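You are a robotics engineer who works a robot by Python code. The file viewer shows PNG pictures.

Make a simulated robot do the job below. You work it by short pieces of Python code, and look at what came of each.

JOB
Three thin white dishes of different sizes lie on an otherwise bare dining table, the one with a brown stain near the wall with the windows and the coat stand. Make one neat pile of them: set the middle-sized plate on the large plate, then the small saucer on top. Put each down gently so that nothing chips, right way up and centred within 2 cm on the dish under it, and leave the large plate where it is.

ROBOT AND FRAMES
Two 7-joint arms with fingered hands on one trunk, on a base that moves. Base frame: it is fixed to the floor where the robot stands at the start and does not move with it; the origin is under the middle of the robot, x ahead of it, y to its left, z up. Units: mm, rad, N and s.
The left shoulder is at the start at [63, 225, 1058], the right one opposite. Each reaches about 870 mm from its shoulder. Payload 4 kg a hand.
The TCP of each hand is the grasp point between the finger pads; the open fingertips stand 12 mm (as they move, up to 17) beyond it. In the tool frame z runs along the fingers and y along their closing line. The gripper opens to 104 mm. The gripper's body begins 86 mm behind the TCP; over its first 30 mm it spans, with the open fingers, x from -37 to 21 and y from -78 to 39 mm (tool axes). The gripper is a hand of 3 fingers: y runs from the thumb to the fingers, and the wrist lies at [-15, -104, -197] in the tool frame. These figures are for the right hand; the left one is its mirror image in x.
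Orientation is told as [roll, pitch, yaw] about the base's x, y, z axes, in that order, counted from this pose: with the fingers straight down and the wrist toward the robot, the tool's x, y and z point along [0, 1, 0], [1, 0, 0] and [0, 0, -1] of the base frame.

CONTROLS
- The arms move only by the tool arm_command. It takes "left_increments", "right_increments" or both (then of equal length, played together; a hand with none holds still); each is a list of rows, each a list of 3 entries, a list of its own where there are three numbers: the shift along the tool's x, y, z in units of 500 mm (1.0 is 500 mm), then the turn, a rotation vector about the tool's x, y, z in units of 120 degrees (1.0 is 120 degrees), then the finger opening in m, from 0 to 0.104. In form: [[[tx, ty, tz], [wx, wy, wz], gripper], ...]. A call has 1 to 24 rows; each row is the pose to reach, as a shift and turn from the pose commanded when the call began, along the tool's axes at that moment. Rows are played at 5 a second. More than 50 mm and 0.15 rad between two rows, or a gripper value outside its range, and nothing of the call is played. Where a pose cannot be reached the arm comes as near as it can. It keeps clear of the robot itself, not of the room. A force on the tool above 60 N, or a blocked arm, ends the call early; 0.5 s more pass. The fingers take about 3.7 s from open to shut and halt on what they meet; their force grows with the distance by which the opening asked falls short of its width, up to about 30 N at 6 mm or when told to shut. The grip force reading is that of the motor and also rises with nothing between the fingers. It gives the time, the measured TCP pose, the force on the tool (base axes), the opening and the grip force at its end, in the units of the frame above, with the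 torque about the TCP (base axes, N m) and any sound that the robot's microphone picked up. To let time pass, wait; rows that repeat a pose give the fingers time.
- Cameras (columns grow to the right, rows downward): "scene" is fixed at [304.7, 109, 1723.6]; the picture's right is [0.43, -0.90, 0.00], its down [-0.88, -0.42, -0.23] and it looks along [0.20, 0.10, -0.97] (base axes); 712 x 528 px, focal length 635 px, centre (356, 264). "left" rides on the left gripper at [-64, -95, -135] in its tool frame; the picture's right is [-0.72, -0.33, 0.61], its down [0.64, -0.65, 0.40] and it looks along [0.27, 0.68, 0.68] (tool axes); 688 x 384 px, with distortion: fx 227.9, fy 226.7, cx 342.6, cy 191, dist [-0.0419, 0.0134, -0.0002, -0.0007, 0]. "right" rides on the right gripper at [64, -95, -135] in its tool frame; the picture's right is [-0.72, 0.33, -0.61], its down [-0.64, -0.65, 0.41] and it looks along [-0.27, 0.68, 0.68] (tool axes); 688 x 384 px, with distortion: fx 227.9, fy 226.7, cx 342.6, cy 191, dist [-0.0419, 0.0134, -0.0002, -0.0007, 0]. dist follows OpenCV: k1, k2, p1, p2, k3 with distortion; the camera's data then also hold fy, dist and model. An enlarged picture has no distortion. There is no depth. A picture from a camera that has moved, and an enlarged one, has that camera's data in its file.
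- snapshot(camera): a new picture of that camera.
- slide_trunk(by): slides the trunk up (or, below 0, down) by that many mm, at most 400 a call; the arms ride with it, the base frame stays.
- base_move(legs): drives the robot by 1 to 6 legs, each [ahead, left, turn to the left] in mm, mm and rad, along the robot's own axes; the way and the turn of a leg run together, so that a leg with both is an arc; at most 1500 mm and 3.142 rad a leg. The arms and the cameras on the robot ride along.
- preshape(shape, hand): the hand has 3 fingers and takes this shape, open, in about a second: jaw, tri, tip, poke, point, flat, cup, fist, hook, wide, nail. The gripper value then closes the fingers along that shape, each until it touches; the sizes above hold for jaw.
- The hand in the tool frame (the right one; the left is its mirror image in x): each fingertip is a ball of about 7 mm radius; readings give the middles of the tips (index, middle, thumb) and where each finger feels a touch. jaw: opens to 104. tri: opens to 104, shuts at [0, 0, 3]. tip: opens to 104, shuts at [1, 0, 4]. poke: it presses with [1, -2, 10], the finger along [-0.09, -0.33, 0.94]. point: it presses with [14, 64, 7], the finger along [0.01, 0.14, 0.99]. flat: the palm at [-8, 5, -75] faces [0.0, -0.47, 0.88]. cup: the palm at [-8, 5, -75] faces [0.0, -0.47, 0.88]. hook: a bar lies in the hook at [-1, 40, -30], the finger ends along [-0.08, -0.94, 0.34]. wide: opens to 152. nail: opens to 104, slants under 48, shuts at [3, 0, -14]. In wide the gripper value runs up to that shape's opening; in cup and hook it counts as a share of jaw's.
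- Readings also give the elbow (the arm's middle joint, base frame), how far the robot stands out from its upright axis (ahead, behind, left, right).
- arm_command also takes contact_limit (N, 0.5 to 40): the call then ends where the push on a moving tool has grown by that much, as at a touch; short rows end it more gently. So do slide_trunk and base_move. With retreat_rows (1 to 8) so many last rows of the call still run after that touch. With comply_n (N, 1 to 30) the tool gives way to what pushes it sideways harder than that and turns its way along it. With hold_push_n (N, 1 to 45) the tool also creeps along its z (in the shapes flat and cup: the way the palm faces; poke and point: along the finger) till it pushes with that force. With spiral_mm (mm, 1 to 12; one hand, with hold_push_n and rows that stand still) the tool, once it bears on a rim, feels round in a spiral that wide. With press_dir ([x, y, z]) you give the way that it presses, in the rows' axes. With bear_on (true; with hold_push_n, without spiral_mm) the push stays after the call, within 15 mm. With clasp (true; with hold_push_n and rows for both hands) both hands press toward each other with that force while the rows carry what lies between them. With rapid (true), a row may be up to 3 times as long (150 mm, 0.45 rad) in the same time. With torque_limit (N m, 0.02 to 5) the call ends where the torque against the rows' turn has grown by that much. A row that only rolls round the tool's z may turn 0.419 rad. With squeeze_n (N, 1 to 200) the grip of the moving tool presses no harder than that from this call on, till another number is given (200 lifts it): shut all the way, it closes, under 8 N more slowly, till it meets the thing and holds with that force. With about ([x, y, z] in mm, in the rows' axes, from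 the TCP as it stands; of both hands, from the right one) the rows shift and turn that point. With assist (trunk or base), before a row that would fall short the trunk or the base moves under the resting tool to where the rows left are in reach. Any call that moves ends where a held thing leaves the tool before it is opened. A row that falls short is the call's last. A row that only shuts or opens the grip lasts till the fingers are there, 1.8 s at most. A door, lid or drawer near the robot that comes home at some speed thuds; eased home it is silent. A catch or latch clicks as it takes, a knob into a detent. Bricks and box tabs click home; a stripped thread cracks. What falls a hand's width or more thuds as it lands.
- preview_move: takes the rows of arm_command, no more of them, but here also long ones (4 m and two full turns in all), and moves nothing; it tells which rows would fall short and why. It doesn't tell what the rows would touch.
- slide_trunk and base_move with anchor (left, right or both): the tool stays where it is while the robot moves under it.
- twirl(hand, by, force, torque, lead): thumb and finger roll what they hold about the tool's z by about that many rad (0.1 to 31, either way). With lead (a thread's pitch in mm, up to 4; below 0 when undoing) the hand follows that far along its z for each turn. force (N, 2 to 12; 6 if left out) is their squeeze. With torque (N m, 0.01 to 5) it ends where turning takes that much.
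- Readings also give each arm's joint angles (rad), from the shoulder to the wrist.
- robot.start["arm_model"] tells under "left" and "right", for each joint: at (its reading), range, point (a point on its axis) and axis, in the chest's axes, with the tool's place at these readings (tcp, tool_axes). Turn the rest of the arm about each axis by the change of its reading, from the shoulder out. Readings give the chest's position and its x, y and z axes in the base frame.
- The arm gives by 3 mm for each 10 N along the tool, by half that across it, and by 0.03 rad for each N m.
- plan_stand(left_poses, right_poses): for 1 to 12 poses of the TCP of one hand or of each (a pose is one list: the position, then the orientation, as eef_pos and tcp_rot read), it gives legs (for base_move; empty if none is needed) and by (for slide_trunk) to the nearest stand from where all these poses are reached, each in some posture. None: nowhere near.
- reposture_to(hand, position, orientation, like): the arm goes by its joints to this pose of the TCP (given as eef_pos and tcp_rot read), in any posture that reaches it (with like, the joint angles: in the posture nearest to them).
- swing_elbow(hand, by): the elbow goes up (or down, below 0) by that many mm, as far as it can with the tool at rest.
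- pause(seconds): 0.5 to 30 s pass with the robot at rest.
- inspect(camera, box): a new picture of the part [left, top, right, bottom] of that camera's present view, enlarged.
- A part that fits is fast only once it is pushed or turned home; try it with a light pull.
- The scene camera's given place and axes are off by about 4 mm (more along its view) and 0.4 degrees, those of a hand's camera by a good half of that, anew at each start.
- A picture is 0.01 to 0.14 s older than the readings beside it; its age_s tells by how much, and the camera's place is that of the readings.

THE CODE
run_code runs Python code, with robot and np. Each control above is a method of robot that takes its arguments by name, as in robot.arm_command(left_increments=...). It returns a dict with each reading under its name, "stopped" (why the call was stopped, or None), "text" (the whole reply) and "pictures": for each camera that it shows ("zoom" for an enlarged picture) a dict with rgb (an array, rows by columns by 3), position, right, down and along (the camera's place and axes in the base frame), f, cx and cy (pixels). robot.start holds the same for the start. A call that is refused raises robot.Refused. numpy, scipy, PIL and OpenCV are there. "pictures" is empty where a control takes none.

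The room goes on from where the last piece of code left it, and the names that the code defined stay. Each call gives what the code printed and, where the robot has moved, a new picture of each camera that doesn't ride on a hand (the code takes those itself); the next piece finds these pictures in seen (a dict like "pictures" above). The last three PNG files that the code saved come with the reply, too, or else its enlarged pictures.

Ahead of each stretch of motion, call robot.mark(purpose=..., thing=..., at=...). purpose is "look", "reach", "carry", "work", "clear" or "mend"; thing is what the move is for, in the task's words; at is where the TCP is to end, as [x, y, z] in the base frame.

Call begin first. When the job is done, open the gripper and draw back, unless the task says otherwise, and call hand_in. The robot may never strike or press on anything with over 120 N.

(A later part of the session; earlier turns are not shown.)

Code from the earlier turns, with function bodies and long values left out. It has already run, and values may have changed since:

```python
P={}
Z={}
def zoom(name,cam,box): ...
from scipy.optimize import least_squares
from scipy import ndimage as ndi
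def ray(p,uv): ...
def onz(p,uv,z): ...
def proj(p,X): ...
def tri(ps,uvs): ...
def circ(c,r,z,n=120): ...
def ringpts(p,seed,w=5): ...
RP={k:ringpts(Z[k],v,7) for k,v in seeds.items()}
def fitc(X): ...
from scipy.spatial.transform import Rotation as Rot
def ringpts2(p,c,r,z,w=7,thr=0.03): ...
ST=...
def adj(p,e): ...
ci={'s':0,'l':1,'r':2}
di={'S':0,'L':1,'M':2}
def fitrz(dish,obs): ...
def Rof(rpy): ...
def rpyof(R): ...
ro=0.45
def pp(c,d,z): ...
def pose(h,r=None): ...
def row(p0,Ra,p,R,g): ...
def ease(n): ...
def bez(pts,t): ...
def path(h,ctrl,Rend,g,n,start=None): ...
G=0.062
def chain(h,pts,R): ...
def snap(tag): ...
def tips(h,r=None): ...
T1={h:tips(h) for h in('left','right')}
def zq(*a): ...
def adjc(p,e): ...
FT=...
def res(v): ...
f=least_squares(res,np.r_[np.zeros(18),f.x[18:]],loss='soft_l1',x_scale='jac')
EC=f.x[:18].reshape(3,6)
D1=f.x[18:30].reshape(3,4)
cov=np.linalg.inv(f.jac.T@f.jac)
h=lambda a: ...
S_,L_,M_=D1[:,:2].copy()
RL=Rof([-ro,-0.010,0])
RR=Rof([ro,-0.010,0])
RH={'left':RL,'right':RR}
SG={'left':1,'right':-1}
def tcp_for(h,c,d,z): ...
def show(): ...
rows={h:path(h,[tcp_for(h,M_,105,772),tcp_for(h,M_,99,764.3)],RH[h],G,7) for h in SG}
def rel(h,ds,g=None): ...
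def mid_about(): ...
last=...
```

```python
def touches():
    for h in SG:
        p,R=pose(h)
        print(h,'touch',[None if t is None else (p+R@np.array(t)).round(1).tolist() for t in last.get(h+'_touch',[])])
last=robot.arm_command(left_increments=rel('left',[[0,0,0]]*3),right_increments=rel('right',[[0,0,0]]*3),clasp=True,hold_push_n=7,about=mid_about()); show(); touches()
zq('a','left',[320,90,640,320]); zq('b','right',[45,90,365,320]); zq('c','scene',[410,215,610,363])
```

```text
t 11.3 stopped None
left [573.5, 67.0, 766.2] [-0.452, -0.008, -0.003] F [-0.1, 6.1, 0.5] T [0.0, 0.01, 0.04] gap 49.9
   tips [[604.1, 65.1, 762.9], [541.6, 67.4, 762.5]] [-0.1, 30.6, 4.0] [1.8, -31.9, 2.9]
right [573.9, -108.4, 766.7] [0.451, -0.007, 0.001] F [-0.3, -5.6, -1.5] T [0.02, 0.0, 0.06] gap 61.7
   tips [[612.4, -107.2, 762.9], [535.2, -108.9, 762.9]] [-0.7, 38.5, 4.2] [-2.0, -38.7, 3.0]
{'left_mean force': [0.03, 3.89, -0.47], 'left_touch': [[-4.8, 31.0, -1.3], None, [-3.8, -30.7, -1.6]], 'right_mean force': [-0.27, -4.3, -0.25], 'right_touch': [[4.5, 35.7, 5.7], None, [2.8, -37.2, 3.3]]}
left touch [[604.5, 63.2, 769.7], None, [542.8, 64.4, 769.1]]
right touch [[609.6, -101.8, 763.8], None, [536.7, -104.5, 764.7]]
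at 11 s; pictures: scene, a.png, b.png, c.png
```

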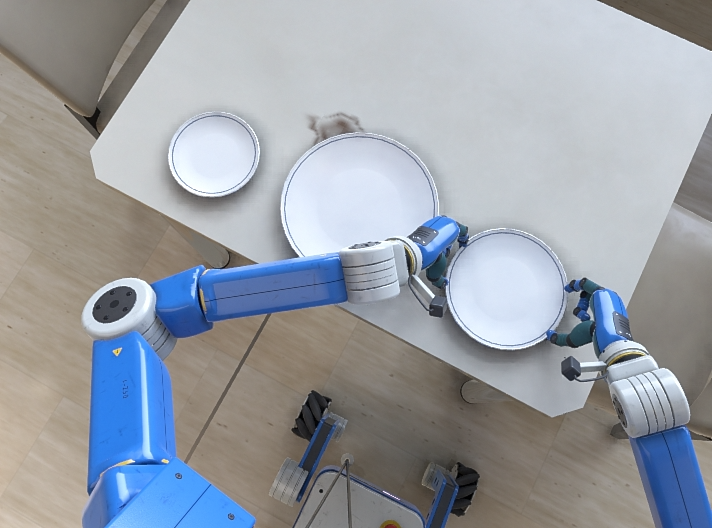

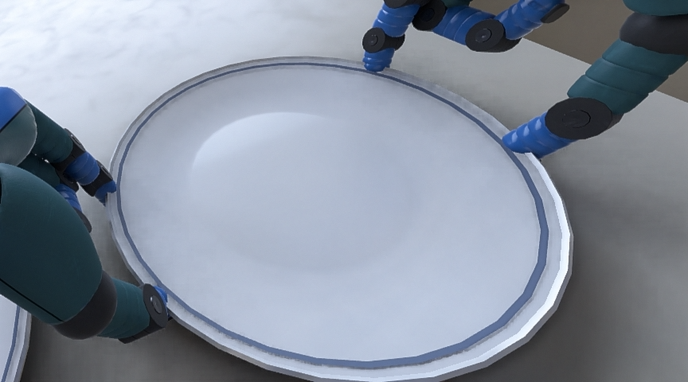

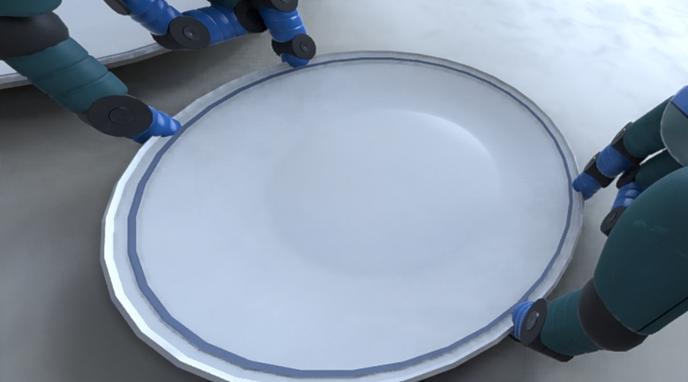

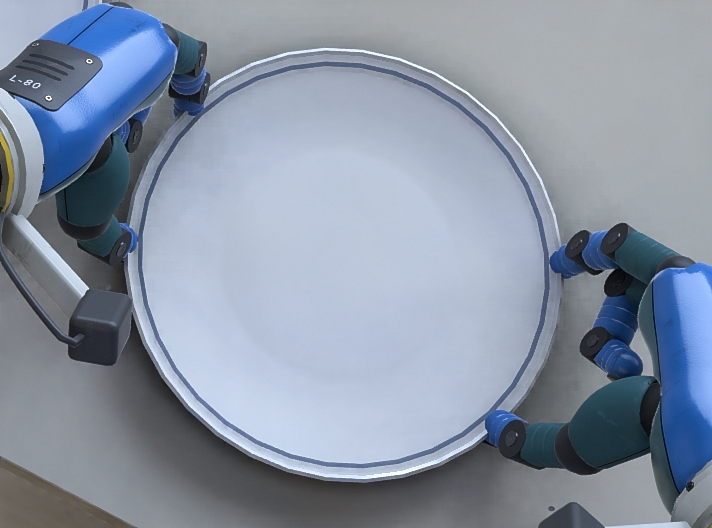

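```python
print(last['text'])
def ring3(c,r,n=180):
    X=circ([0,0],r,0,n); return X@Rot.from_rotvec([c[3],c[4],0]).as_matrix().T+c[:3]
def ringpts3(p,c,r,w=7,thr=0.03):
    im=p['rgb'].astype(float); g=ndi.gaussian_filter(im[...,0]/(im[...,2]+1),0.8)
    Q=proj(p,ring3(c,r)); T=np.roll(Q,-1,0)-np.roll(Q,1,0); out=[]; H,W=g.shape
    for q,t in zip(Q,T):
        if not(w<q[0]<W-w-1 and w<q[1]<H-w-3): continue
        n=np.array([t[1],-t[0]]); n/=np.linalg.norm(n)
        s_=np.arange(-w,w+.01,.25); pts=q+s_[:,None]*n
        v=ndi.map_coordinates(g,[pts[:,1],pts[:,0]],order=1); i=v.argmin()
        if 4<i<len(s_)-5 and min(v[0],v[-1])-v[i]>thr and v[i]>0.5:
            ww=np.clip((min(v[0],v[-1])+v[i])/2-v,0,None); out.append((pts*ww[:,None]).sum(0)/ww.sum())
    return np.array(out).reshape(-1,2)
def box_for(cam,c,r):
    p=robot.snapshot(camera=cam)['pictures'][cam]; q=proj(p,ring3(np.array(c,float),r)); H,W=p['rgb'].shape[:2]
    lo=np.maximum(q.min(0),0); hi=np.minimum(q.max(0),[W,H]); return [int(lo[0]),int(lo[1]),int(hi[0]),int(hi[1])]
def views(c,r,cams=('left','right','scene')):
    return {cam:adjc(zq('v_'+cam,cam,box_for(cam,c,r)),EC[ci[cam[0]]]) for cam in cams}
def fitdish(V,c,r,ws=(9,6,4)):
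    c=np.array(c,float)
    for w in ws:
        pts={k:ringpts3(p,c,r,w) for k,p in V.items()}
        def rs(c):
            n=Rot.from_rotvec([c[3],c[4],0]).as_matrix()[:,2]; o=[]
            for k,p in V.items():
                if len(pts[k])==0: continue
                d=ray(p,pts[k]); t=((c[:3]-p['position'])@n)/(d@n)
                o.append(np.linalg.norm(p['position']+d*t[:,None]-c[:3],axis=1)-r)
            return np.concatenate(o)
        ff=least_squares(rs,c,loss='cauchy',f_scale=0.5,x_scale=[1,1,1,.01,.01]); c=ff.x
    print('dish',c[:3].round(1),'tilt deg',np.degrees(c[3:]).round(2),'n',{k:len(v) for k,v in pts.items()},'med',np.median(abs(ff.fun)).round(2))
    return c
V=views([572,-21,768,0,0],115); cM=fitdish(V,[572,-21,768.5,0.02,0],87.7)
```

```text
time: 11.3
left_eef_pos: [573.5, 67.0, 766.2]
left_tcp_rot: [-0.452, -0.008, -0.003]
left_ft_force: [-0.1, 6.1, 0.5]
left_mean force: [0.03, 3.89, -0.47]
left_torque: [0.0, 0.01, 0.04]
left_finger_gap: 49.9
left_finger_force: 4.2
left_shape: tip
left_fingertips: [[-0.1, 30.6, 4.0], [9.3, -3.2, -49.6], [1.8, -31.9, 2.9]]
left_touch: [[-4.8, 31.0, -1.3], -, [-3.8, -30.7, -1.6]]
left_joint angles: [0.649, 0.815, -0.759, 1.96, 0.674, -1.072, 1.223]
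left_elbow: [272.2, 423.8, 893.6]
right_eef_pos: [573.9, -108.4, 766.7]
right_tcp_rot: [0.451, -0.007, 0.001]
right_ft_force: [-0.3, -5.6, -1.5]
right_mean force: [-0.27, -4.3, -0.25]
right_torque: [0.02, 0.0, 0.06]
right_finger_gap: 61.7
right_finger_force: 0.1
right_shape: tip
right_fingertips: [[-0.7, 38.5, 4.2], [-8.8, -2.9, -46.7], [-2.0, -38.7, 3.0]]
right_touch: [[4.5, 35.7, 5.7], -, [2.8, -37.2, 3.3]]
right_joint angles: [0.457, 0.716, -0.48, 1.965, 0.696, -1.166, 0.955]
right_elbow: [237.4, -412.7, 849.7]
left joints allow a turn about the tool's z of: [0.698, -2.094]
right joints allow a turn about the tool's z of: [2.269, -3.491]
trunk travel left (down, up): [-471.0, 469.0]
robot x, y, heading: [3.1, 1.4, -0.004]
stands out: [630.0, 304.0, 497.0, 491.0]
chest position: [2.9, 0.8, 1055.7]
chest axes: [[1.0, 0.0, -0.0029], [0.0, 1.0, 0.0001], [0.0029, -0.0001, 1.0]]
dish [572.  -21.  768.1] tilt deg [0.6  0.06] n {'left': 168, 'right': 153, 'scene': 172} med 0.26
at 11 s; pictures: v_left.png, v_right.png, v_scene.png
```

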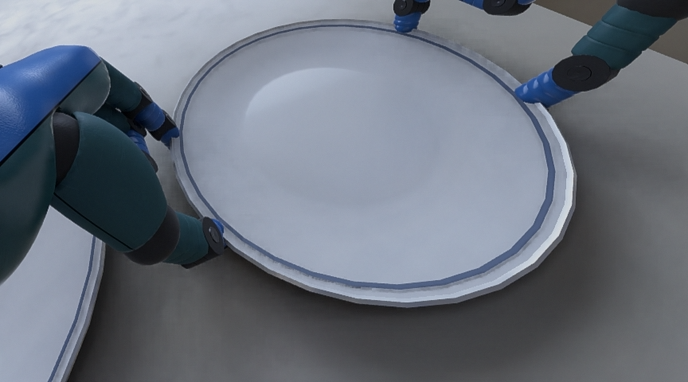

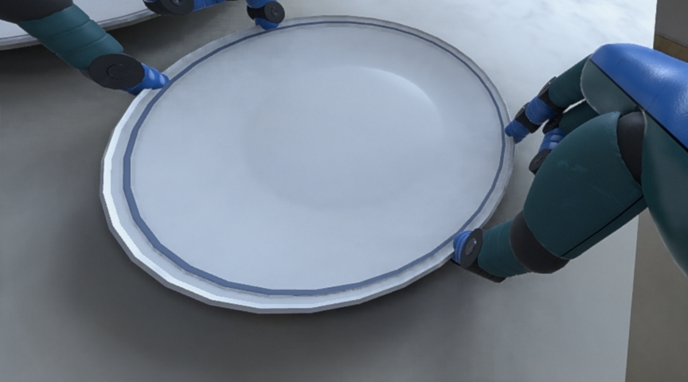

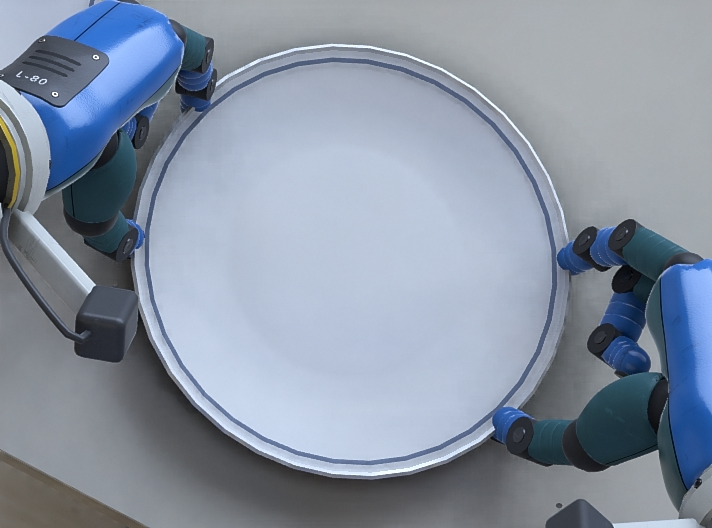

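```python
def carry(ds,F=8,**kw):
    global last
    last=robot.arm_command(left_increments=rel('left',ds,GL),right_increments=rel('right',ds,GR),clasp=True,hold_push_n=F,about=mid_about(),**kw); show(); touches(); print('grip',last['left_finger_force'],last['right_finger_force'])
GL=GR=G
robot.mark(purpose='carry',thing='middle-sized plate',at=[float(L_[0]),float(L_[1]-88),777])
carry([[0,0,z] for z in (0.5,1.5,3,5,7)])
V=views([572,-21,774,0,0],115); cM=fitdish(V,[572,-21,774,0.01,0],87.7)
```

```text
t 12.8 stopped None
left [572.9, 65.4, 773.6] [-0.453, -0.004, 0.001] F [-0.8, 7.2, -2.0] T [-0.01, 0.02, 0.07] gap 62.4
   tips [[610.0, 64.4, 769.9], [535.0, 67.6, 769.0]] [0.7, 37.1, 3.9] [4.0, -37.9, 3.0]
right [574.7, -106.5, 772.3] [0.449, -0.006, -0.002] F [0.3, -6.9, -2.1] T [-0.01, 0.01, -0.06] gap 51.8
   tips [[607.7, -105.8, 768.4], [540.4, -108.6, 767.3]] [-1.1, 33.0, 4.0] [-4.0, -34.3, 3.4]
{'left_touch': [[-4.0, 37.6, -2.6], None, [-3.2, -38.3, -3.4]], 'right_touch': [[3.0, 30.7, 5.2], None, [2.1, -33.1, 5.4]]}
left touch [[610.5, 63.0, 777.8], None, [534.6, 64.0, 777.9]]
right touch [[605.4, -101.6, 769.1], None, [541.6, -102.2, 768.1]]
grip 1.3 2.6
dish [573.8 -18.2 774.8] tilt deg [ 2.89 -0.47] n {'left': 170, 'right': 121, 'scene': 173} med 0.16
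at 13 s; pictures: scene, v_left.png, v_right.png, v_scene.png
```

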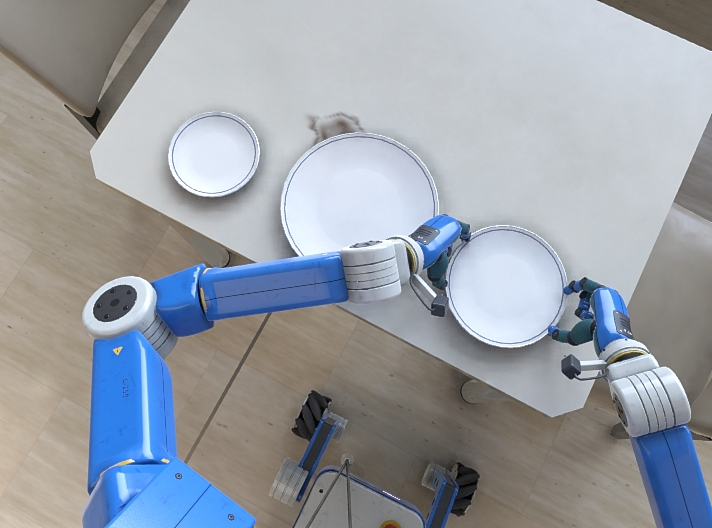

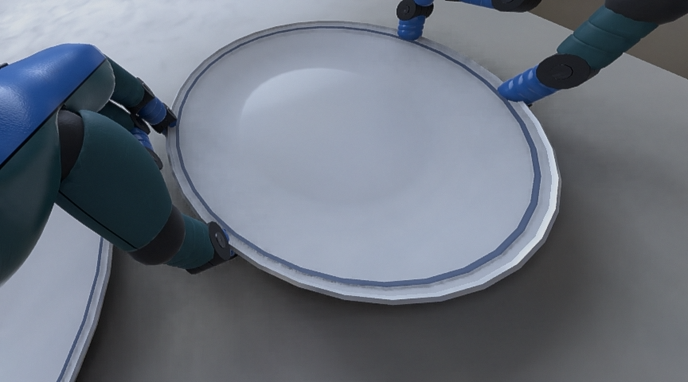

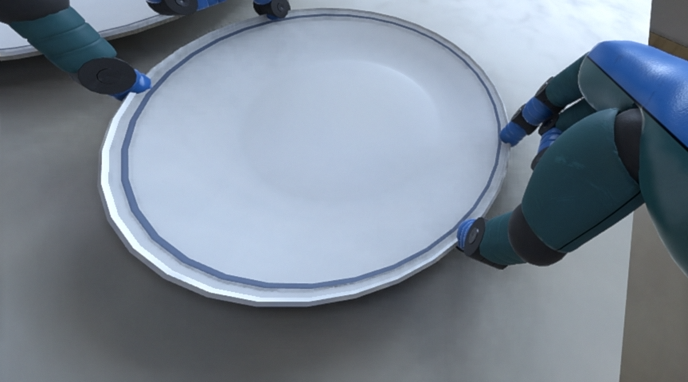

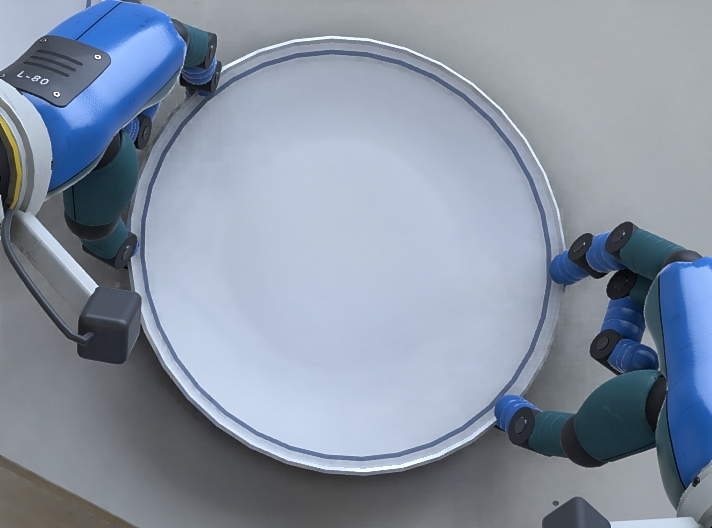

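```python
robot.mark(purpose='mend',thing='middle-sized plate',at=[574,-109,764.5])
t=np.array([.25,.5,.72,.88,1])
last=robot.arm_command(left_increments=rel('left',[[0,0,-9*a] for a in t],0.062),right_increments=rel('right',[[0,0,-3.7*a] for a in t],0.051),clasp=True,hold_push_n=7,squeeze_n=2.5,about=mid_about()); show(); touches(); print('grip',last['left_finger_force'],last['right_finger_force'])
V=views([572,-21,770,0,0],115); cM=fitdish(V,[573,-19,769,0.015,0],87.7)
```

```text
t 14.3 stopped None
left [573.2, 62.9, 763.7] [-0.453, -0.003, 0.001] F [0.2, 7.8, -1.4] T [-0.05, -0.02, 0.04] gap 60.1
   tips [[611.3, 61.7, 760.1], [535.3, 65.1, 759.1]] [0.5, 38.1, 3.9] [4.0, -37.9, 3.0]
right [573.4, -106.6, 769.9] [0.448, -0.006, -0.002] F [0.1, -6.8, -1.8] T [-0.04, 0.06, -0.08] gap 51.6
   tips [[606.4, -105.9, 766.0], [537.8, -108.8, 767.4]] [-1.1, 33.0, 4.0] [-3.1, -35.6, 1.1]
{'left_touch': [[-3.4, 38.5, -3.8], None, [-2.9, -39.2, -6.0]], 'right_touch': [[2.3, 30.9, 4.9], None, [2.0, -32.3, 5.2]]}
left touch [[611.7, 61.5, 768.7], None, [534.0, 62.9, 770.2]]
right touch [[604.3, -102.5, 766.7], None, [541.1, -102.5, 765.9]]
grip 0.6 2.6
dish [573.8 -18.2 769.3] tilt deg [1.49 0.56] n {'left': 170, 'right': 142, 'scene': 171} med 0.24
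at 14 s; pictures: scene, v_left.png, v_right.png, v_scene.png
```

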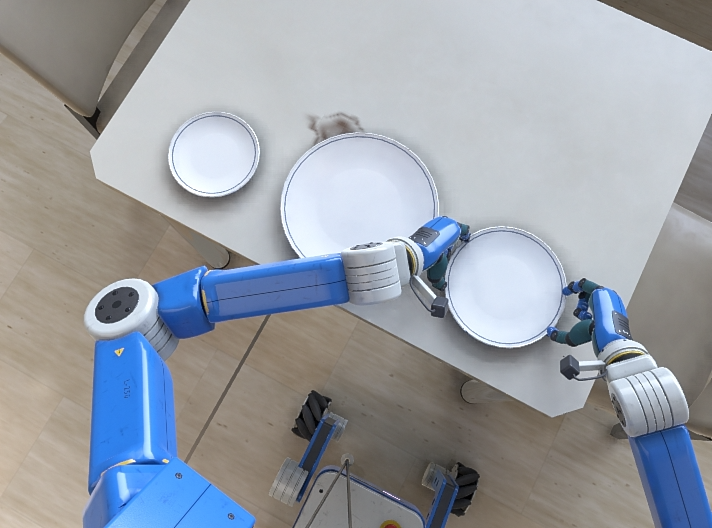

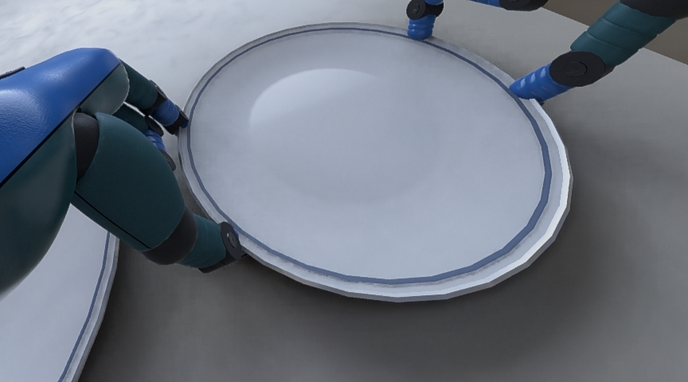

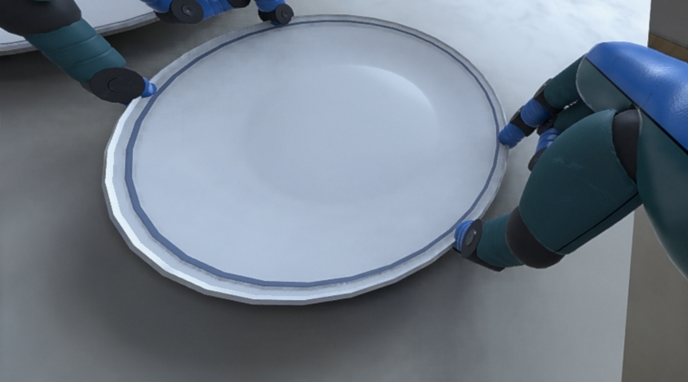

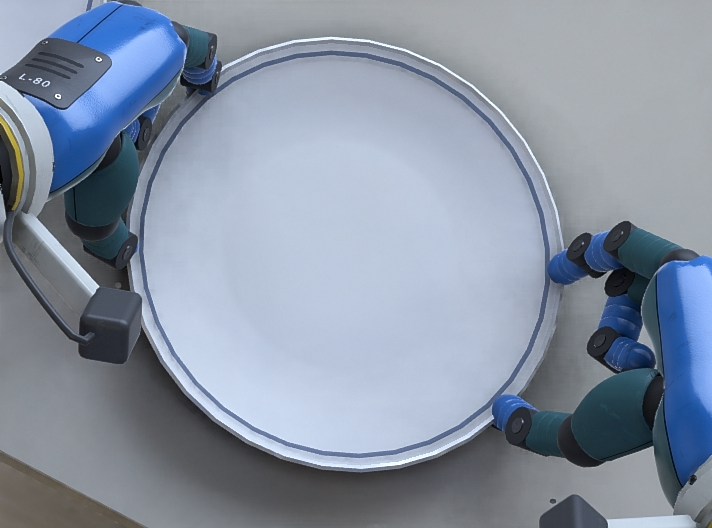

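```python
dl=[[0,1,0],[0,2,0],[0,3,0],[0,3.5,0.3],[0,3.5,0.5],[0,3.5,0.5]]
dr=[[0,-1,0],[0,-2,0],[0,-3,-0.5],[0,-3,-2.5],[0,-2,-5],[0,0,-6.2]]
rr=rel('right',dr,0.062)
for i in (0,1): rr[i][2]=0.051
last=robot.arm_command(left_increments=rel('left',dl,0.062),right_increments=rr,squeeze_n=1); show(); touches(); print('grip',last['left_finger_force'],last['right_finger_force'])
V=views([572,-21,770,0,0],115); cM=fitdish(V,[573,-19,768,0.005,0],87.7)
```

```text
t 16.0 stopped None
left [572.1, 66.7, 765.3] [-0.454, -0.006, -0.003] F [-0.9, 2.7, -0.8] T [-0.05, -0.02, 0.06] gap 60.5
   tips [[610.2, 65.3, 761.8], [533.9, 66.7, 761.8]] [0.5, 38.1, 3.9] [1.3, -38.2, 3.0]
right [574.4, -106.0, 765.2] [0.453, -0.008, 0.0] F [-1.4, -3.8, 1.1] T [0.05, -0.02, -0.03] gap 64.5
   tips [[613.4, -105.3, 762.5], [534.9, -105.5, 761.9]] [-0.7, 39.0, 3.0] [-0.9, -39.5, 2.9]
{'left_touch': [[-5.0, 39.3, -4.8], None, [-4.8, -38.5, -6.0]], 'right_touch': [[4.7, 37.1, 6.8], None, [5.1, -37.1, 4.2]]}
left touch [[611.4, 64.2, 772.0], None, [533.6, 65.1, 772.6]]
right touch [[611.5, -98.8, 761.4], None, [537.3, -99.6, 763.4]]
grip 0.0 1.3
dish [573.5 -18.3 769.9] tilt deg [2.85 0.47] n {'left': 165, 'right': 136, 'scene': 175} med 0.34
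at 16 s; pictures: scene, v_left.png, v_right.png, v_scene.png
```

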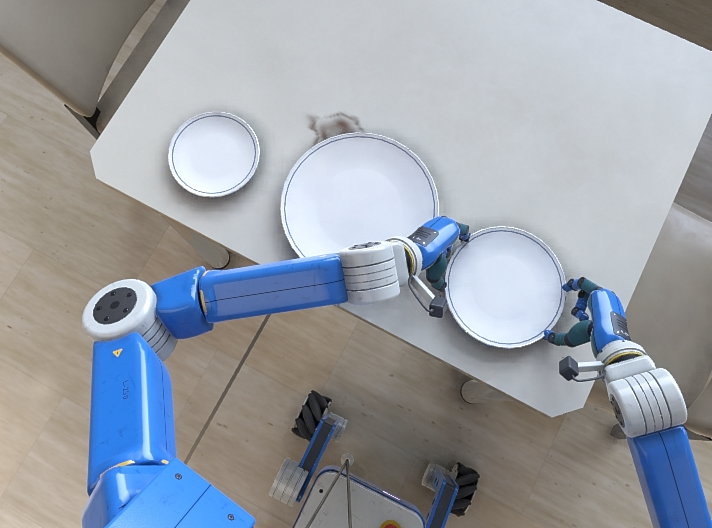

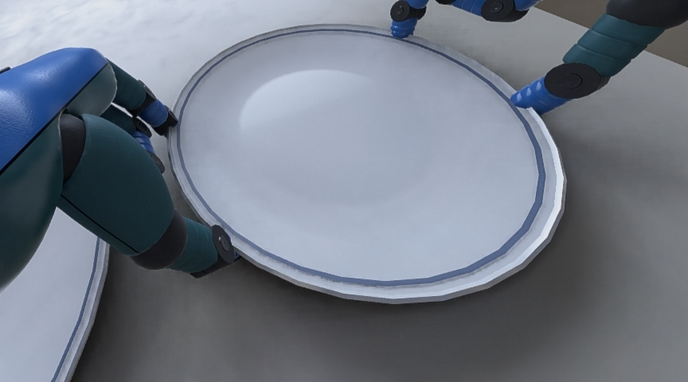

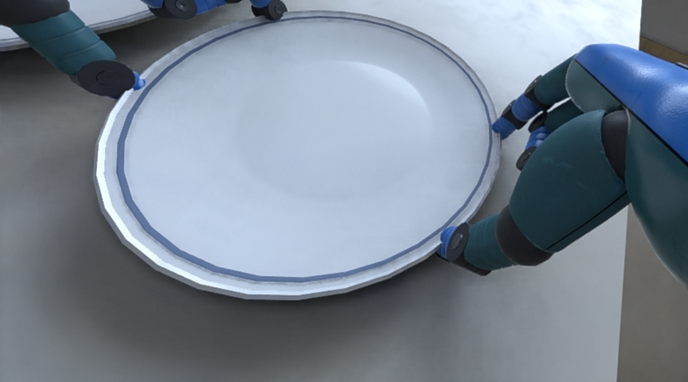

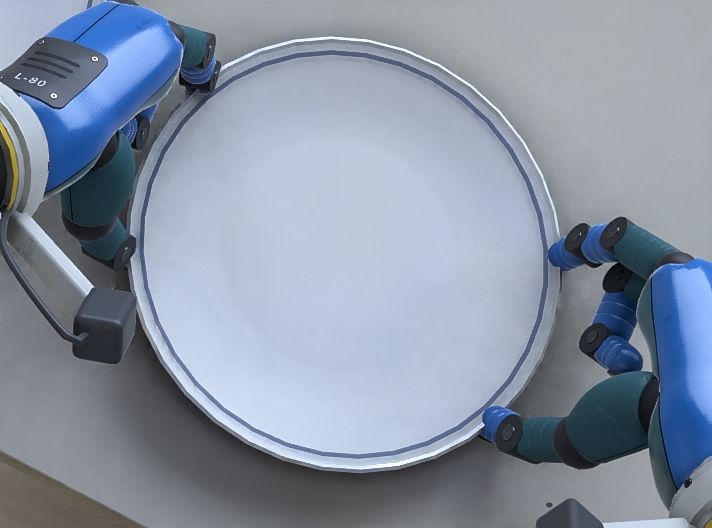

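```python
dl=[[0,0.3,-1],[0,0.8,-2],[0.3,1.5,-2.6],[0.5,2.2,-2.6],[0.8,3,-2.6],[0.8,3.5,-2.6]]
dr=[[0,-0.5,0],[0,-1.2,0],[0,-2,0],[0,-2.8,-0.5],[0,-3.2,-2],[0,-3,-3.2]]
GL=0.062; GR=0.062
last=robot.arm_command(left_increments=rel('left',dl,GL),right_increments=rel('right',dr,GR)); show(); touches(); print('grip',last['left_finger_force'],last['right_finger_force'])
V=views([572,-21,770,0,0],115); cM=fitdish(V,[573,-19,768,0.005,0],87.7)
```

```text
t 18.4 stopped stopped in row 6 (right hand): the held thing left the tool; the commanded pose is now the measured one
left [574.8, 69.0, 762.6] [-0.457, -0.005, -0.005] F [-0.3, 0.3, 0.4] T [0.0, -0.01, -0.02] gap 60.3
   tips [[611.7, 67.2, 759.6], [537.0, 68.4, 760.0]] [0.0, 36.9, 3.6] [0.4, -37.8, 2.5]
right [573.3, -108.3, 763.3] [0.453, -0.007, 0.002] F [0.6, 0.1, 1.2] T [-0.04, 0.04, 0.04] gap 61.4
   tips [[611.0, -106.5, 760.2], [535.0, -107.2, 760.2]] [0.1, 37.7, 3.8] [-0.2, -38.3, 3.0]
{'left_touch': [None, None, [-0.4, -39.8, 4.4]], 'right_touch': [None, None, [-5.3, -42.7, 11.0]], 'stopped in row 6 (right hand)': 'the held thing left the tool; the commanded pose is now the measured one'}
left touch [None, None, [535.0, 66.9, 758.6]]
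right touch [None, None, [530.7, -108.3, 750.8]]
grip 0.5 0.1
dish [573.3 -17.6 768.6] tilt deg [1.66 0.41] n {'left': 180, 'right': 171, 'scene': 180} med 0.16
at 18 s; pictures: scene, v_left.png, v_right.png, v_scene.png
```

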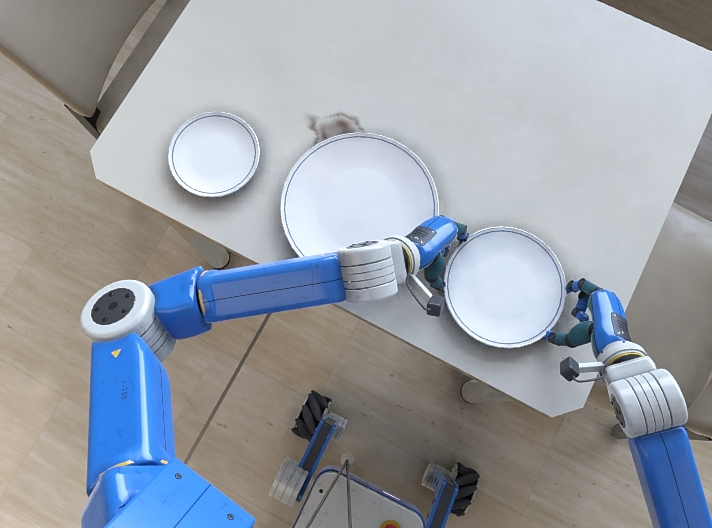

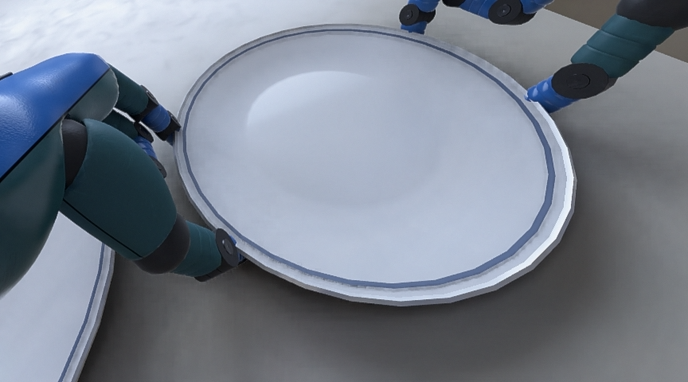

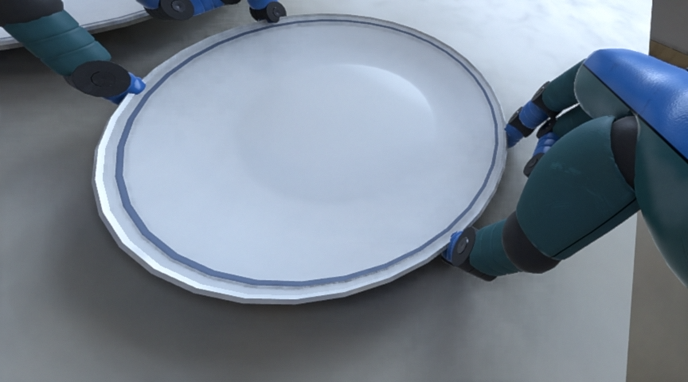

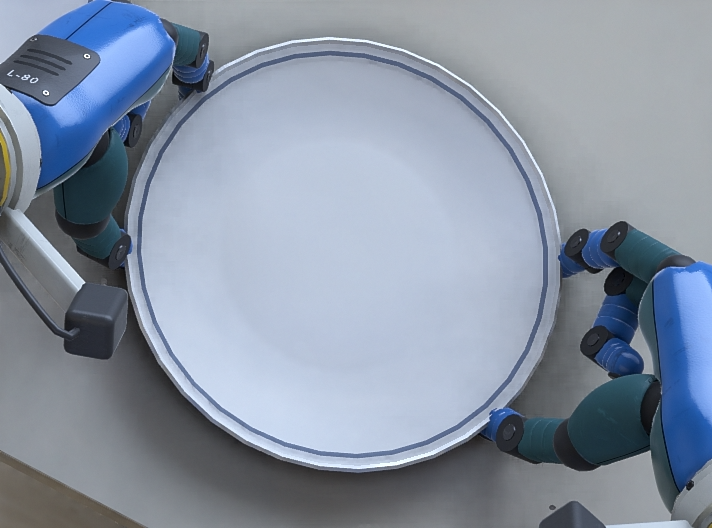

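```python
Rm=Rot.from_rotvec([cM[3],cM[4],0]).as_matrix()
obs={'left':[(320,71),(246,130),(265,92),(290,77),(330,207)],'right':[(350,64),(432,110),(400,74),(380,67),(340,200)],'scene':[(350,136),(231,255),(350,370)]}
def rs(v):
    o=[]
    for k,pts in obs.items():
        p=V[k]; d=ray(p,pts)@Rm; o0=(p['position']-cM[:3])@Rm; t=(v[1]-o0[2])/d[:,2]
        o.append(np.linalg.norm((o0+d*t[:,None])[:,:2],axis=1)-v[0])
    return np.concatenate(o)
ff=least_squares(rs,[51,-8]); print('floor r, dz from ring',ff.x,ff.fun.round(1))
GL=GR=0.084
robot.mark(purpose='mend',thing='middle-sized plate',at=[573.5,-102,764.5])
dl=[[0,0,0.3],[0,-0.5,0.6],[-0.3,-1.2,1.2]]
dr=[[0,0,0.3],[0,2,0.6],[0.3,5,0.9]]
last=robot.arm_command(left_increments=rel('left',dl,GL),right_increments=rel('right',dr,GR)); show(); touches(); print('grip',last['left_finger_force'],last['right_finger_force'])
V=views([572,-21,770,0,0],115); cM=fitdish(V,[573,-19,768,0.005,0],87.7)
```

```text
floor r, dz from ring [50.4354582 -7.7324839] [-0.2 -0.6 -0.9 -0.1  2.1 -1.2 -0.1  1.3  0.6 -0.1  2.9 -3.8  0.1]
t 19.9 stopped None
left [573.0, 68.2, 763.2] [-0.455, -0.006, -0.005] F [-0.1, 0.7, -0.5] T [0.0, -0.01, -0.02] gap 84.2
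   tips [[622.0, 66.6, 760.5], [523.1, 67.4, 760.3]] [0.1, 49.0, 3.3] [0.2, -49.9, 2.8]
right [574.2, -103.0, 762.9] [0.453, -0.007, 0.002] F [1.0, -0.2, -0.1] T [0.02, 0.02, 0.02] gap 84.6
   tips [[623.1, -101.2, 760.5], [522.9, -102.2, 759.0]] [0.3, 48.9, 3.2] [-0.7, -51.3, 3.6]
{'left_touch': [None, None, [-7.3, -47.9, 1.1]]}
left touch [None, None, [525.1, 61.4, 765.1]]
right touch []
grip 0.2 0.0
dish [572.5 -17.7 766.5] tilt deg [-0.59  0.05] n {'left': 180, 'right': 127, 'scene': 180} med 0.27
at 20 s; pictures: scene, v_left.png, v_right.png, v_scene.png
```

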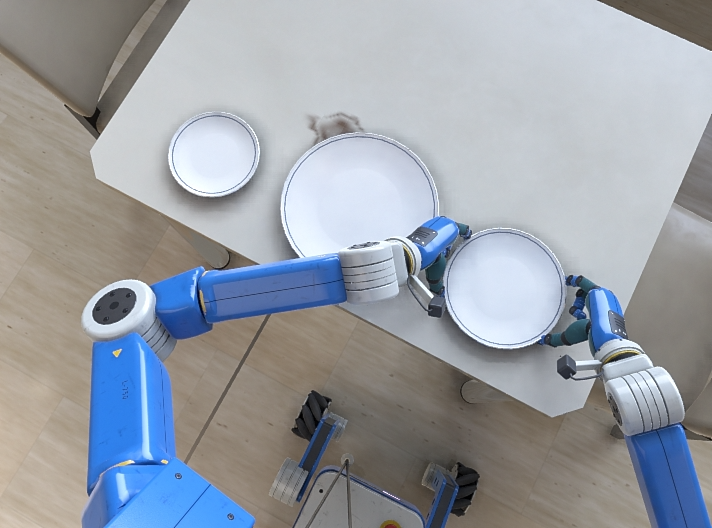

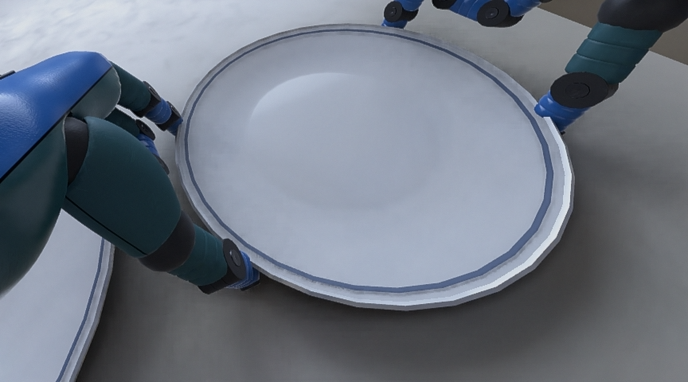

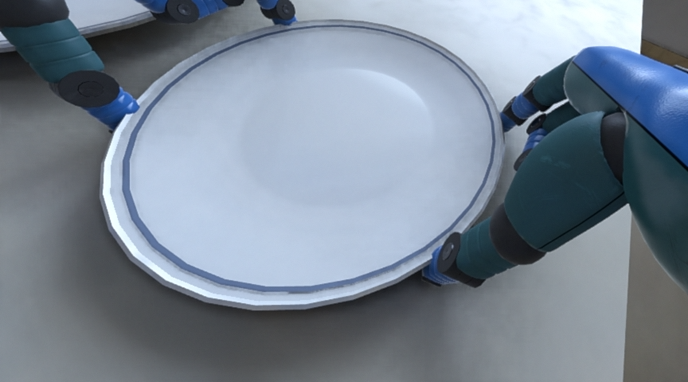

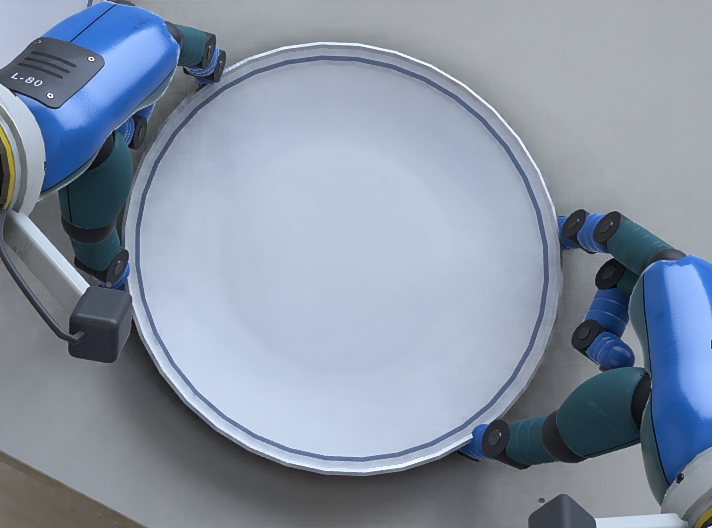

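```python
robot.mark(purpose='carry',thing='middle-sized plate',at=[float(L_[0]),float(L_[1]-82),777])
carry([[0,0,z] for z in (0,0,0,0,0,1,3,5,7)],F=5)
V=views([572,-18,774,0,0],115); cM=fitdish(V,[573,-18,774,0.0,0],87.7)
```

```text
t 22.2 stopped None
left [572.9, 62.5, 768.7] [-0.453, -0.004, -0.003] F [0.4, 5.9, -1.6] T [0.01, 0.01, -0.01] gap 84.7
   tips [[621.8, 62.0, 764.3], [521.8, 63.7, 763.9]] [1.7, 48.9, 4.3] [3.0, -51.1, 3.7]
right [574.3, -98.7, 769.5] [0.452, -0.006, 0.002] F [-1.0, -5.6, -2.5] T [0.02, -0.01, 0.07] gap 82.8
   tips [[623.2, -96.9, 767.0], [524.0, -98.3, 766.1]] [0.3, 48.9, 3.2] [-0.9, -50.3, 3.0]
{'left_touch': [[-4.5, 46.7, 1.1], None, [-3.3, -49.0, 0.1]], 'right_touch': [[5.9, 46.8, 0.4], None, [3.9, -47.7, -1.0]]}
left touch [[619.6, 57.8, 769.9], None, [523.9, 59.6, 769.9]]
right touch [[621.1, -93.1, 772.0], None, [526.6, -95.7, 771.8]]
grip 1.3 0.0
dish [572.6 -17.2 772.1] tilt deg [-1.15 -0.14] n {'left': 173, 'right': 172, 'scene': 177} med 0.18
at 22 s; pictures: scene, v_left.png, v_right.png, v_scene.png
```

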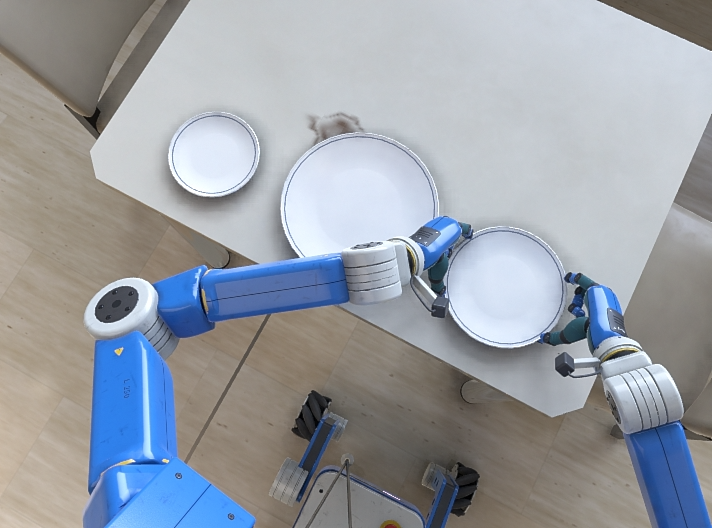

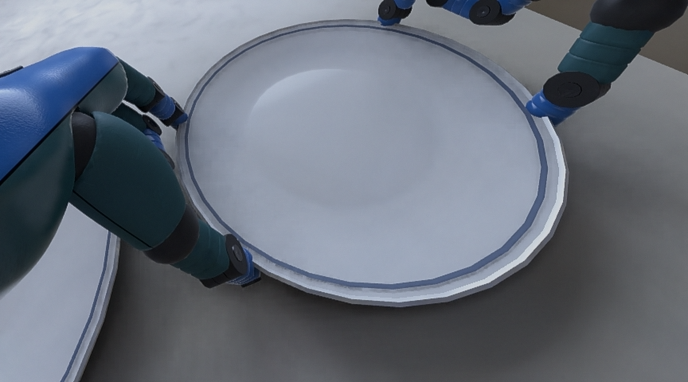

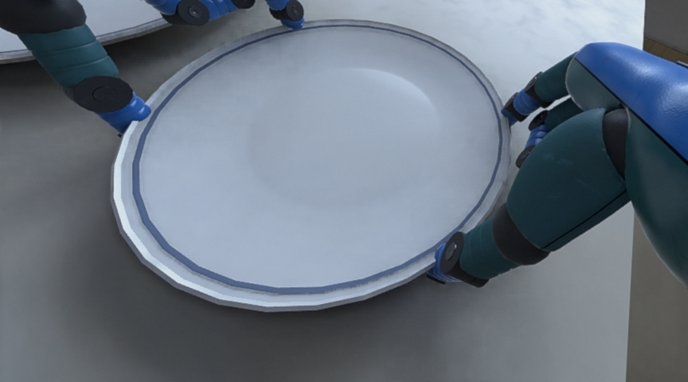

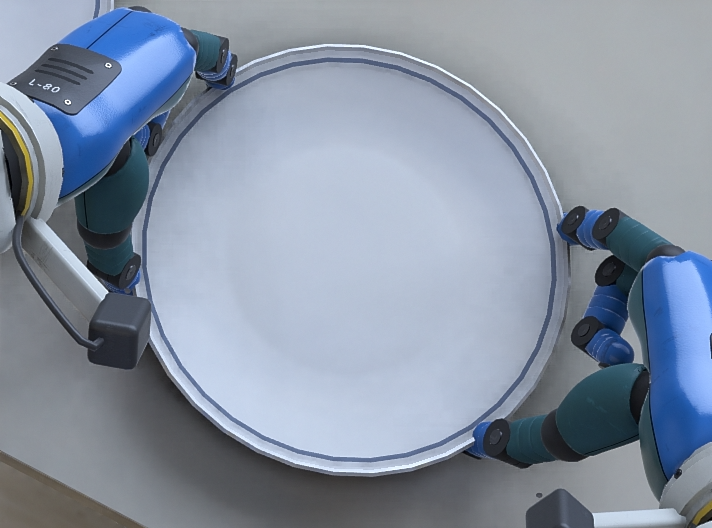

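```python
def arc(ctrl,n):
    ts=np.linspace(0,1,400); X=np.array([bez(ctrl,t) for t in ts]); s_=np.r_[0,np.cumsum(np.linalg.norm(np.diff(X,axis=0),axis=1))]
    u=np.arange(1,n+1)/n; u=0.12*u+0.88*(3*u*u-2*u**3)
    return np.c_[[np.interp(u*s_[-1],s_,X[:,i]) for i in range(3)]].T
dx,dy=L_-cM[:2]
ds=arc([[0,0,0],[0,0,50],[0,5,48],[dx,dy-5,38],[dx,dy,42],[dx,dy,21]],22)
print(ds.round(0).tolist())
carry(ds,F=6)
V=views([*L_,793,0,0],135); cM=fitdish(V,[*L_,793,-0.01,0],87.7); cL=fitdish(V,[*L_,771.4,0,0],117.8,ws=(5,4))
```

```text
[[0.0, 0.0, 3.0], [0.0, 0.0, 9.0], [0.0, 2.0, 17.0], [0.0, 7.0, 27.0], [1.0, 18.0, 33.0], [2.0, 32.0, 37.0], [4.0, 47.0, 40.0], [5.0, 65.0, 41.0], [6.0, 82.0, 42.0], [8.0, 101.0, 42.0], [9.0, 120.0, 42.0], [11.0, 139.0, 42.0], [12.0, 157.0, 41.0], [13.0, 175.0, 41.0], [15.0, 192.0, 40.0], [16.0, 208.0, 39.0], [17.0, 222.0, 37.0], [18.0, 235.0, 36.0], [19.0, 246.0, 33.0], [19.0, 253.0, 29.0], [19.0, 256.0, 24.0], [19.0, 256.0, 21.0]]
t 24.8 stopped stopped in row 11 (left hand): the held thing left the tool; the commanded pose is now the measured one
left [578.7, 150.9, 813.2] [-0.456, -0.006, -0.002] F [-0.4, 0.2, 0.4] T [0.03, 0.02, 0.0] gap 84.0
   tips [[627.8, 149.3, 810.0], [528.3, 150.4, 810.3]] [0.2, 49.1, 3.8] [0.6, -50.4, 2.6]
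right [580.9, -21.4, 813.2] [0.456, -0.009, 0.003] F [0.2, -0.5, -0.2] T [0.05, 0.0, 0.03] gap 86.5
   tips [[629.8, -19.6, 810.9], [531.1, -20.0, 810.1]] [0.3, 48.9, 3.2] [0.2, -49.8, 3.1]
{'stopped in row 11 (left hand)': 'the held thing left the tool; the commanded pose is now the measured one'}
left touch []
right touch []
grip 0.0 0.0
dish [591.8 239.2 791.5] tilt deg [-0.82  1.23] n {'left': 3, 'right': 3, 'scene': 2} med 0.21
dish [592.2 238.6 770.8] tilt deg [-0.16 -0.19] n {'left': 24, 'right': 61, 'scene': 131} med 0.19
at 25 s; pictures: scene, v_left.png, v_right.png, v_scene.png
```

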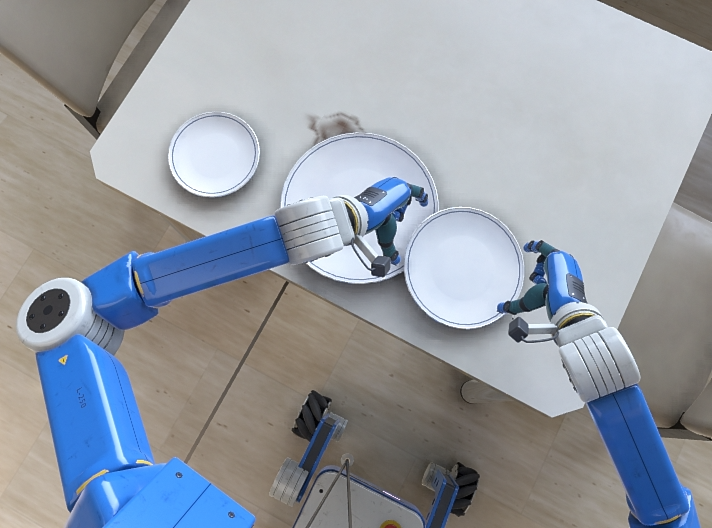

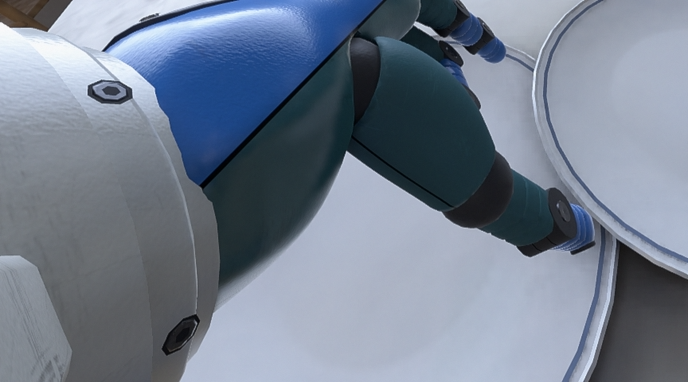

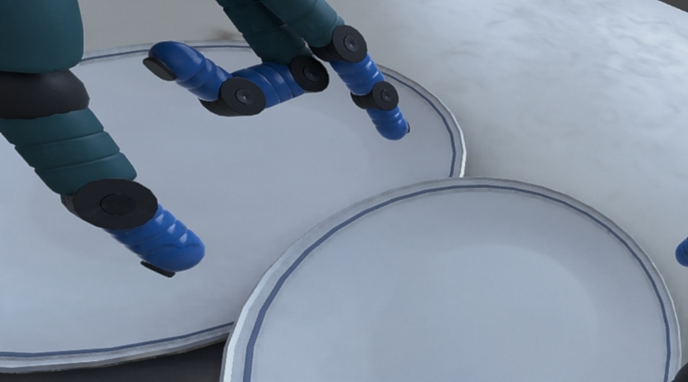

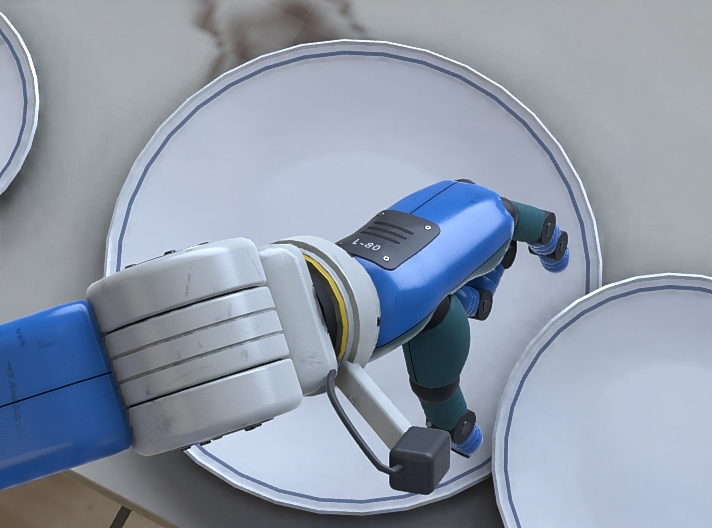

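```python
print(last['text'])
c0=onz(adjc(P['scene'],EC[0]),[(464,268)],772)[0]; print(c0)
V=views([*c0,0,0],120)
cM=fitdish(V,[*c0,0.07,0],87.7,ws=(14,10,6,4))
```

```text
time: 24.8
left_eef_pos: [578.7, 150.9, 813.2]
left_tcp_rot: [-0.456, -0.006, -0.002]
left_ft_force: [-0.4, 0.2, 0.4]
left_torque: [0.03, 0.02, 0.0]
left_finger_gap: 84.0
left_finger_force: 0.0
left_shape: tip
left_fingertips: [[0.2, 49.1, 3.8], [8.1, -4.3, -48.0], [0.6, -50.4, 2.6]]
left_joint angles: [0.597, 1.026, -0.595, 1.993, 0.941, -1.023, 1.056]
left_elbow: [243.1, 472.2, 935.9]
right_eef_pos: [580.9, -21.4, 813.2]
right_tcp_rot: [0.456, -0.009, 0.003]
right_ft_force: [0.2, -0.5, -0.2]
right_torque: [0.05, 0.0, 0.03]
right_finger_gap: 86.5
right_finger_force: 0.0
right_shape: tip
right_fingertips: [[0.3, 48.9, 3.2], [-8.9, -2.6, -46.8], [0.2, -49.8, 3.1]]
right_joint angles: [0.642, 0.545, -0.564, 1.944, 0.588, -1.337, 1.093]
right_elbow: [291.4, -352.5, 848.1]
left joints allow a turn about the tool's z of: [3.491, -2.269]
right joints allow a turn about the tool's z of: [2.094, -3.665]
trunk travel left (down, up): [-472.0, 468.0]
robot x, y, heading: [3.1, 1.3, -0.004]
stands out: [640.0, 304.0, 550.0, 429.0]
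chest position: [3.3, -1.0, 1056.8]
chest axes: [[1.0, 0.0005, -0.0027], [-0.0005, 1.0, 0.0009], [0.0027, -0.0009, 1.0]]
stopped in row 11 (left hand): the held thing left the tool; the commanded pose is now the measured one
[571.66325783  50.40230113 772.        ]
dish [572.9  50.6 773.9] tilt deg [ 7.19 -0.15] n {'left': 163, 'right': 140, 'scene': 171} med 0.24
at 25 s; pictures: v_left.png, v_right.png, v_scene.png
```

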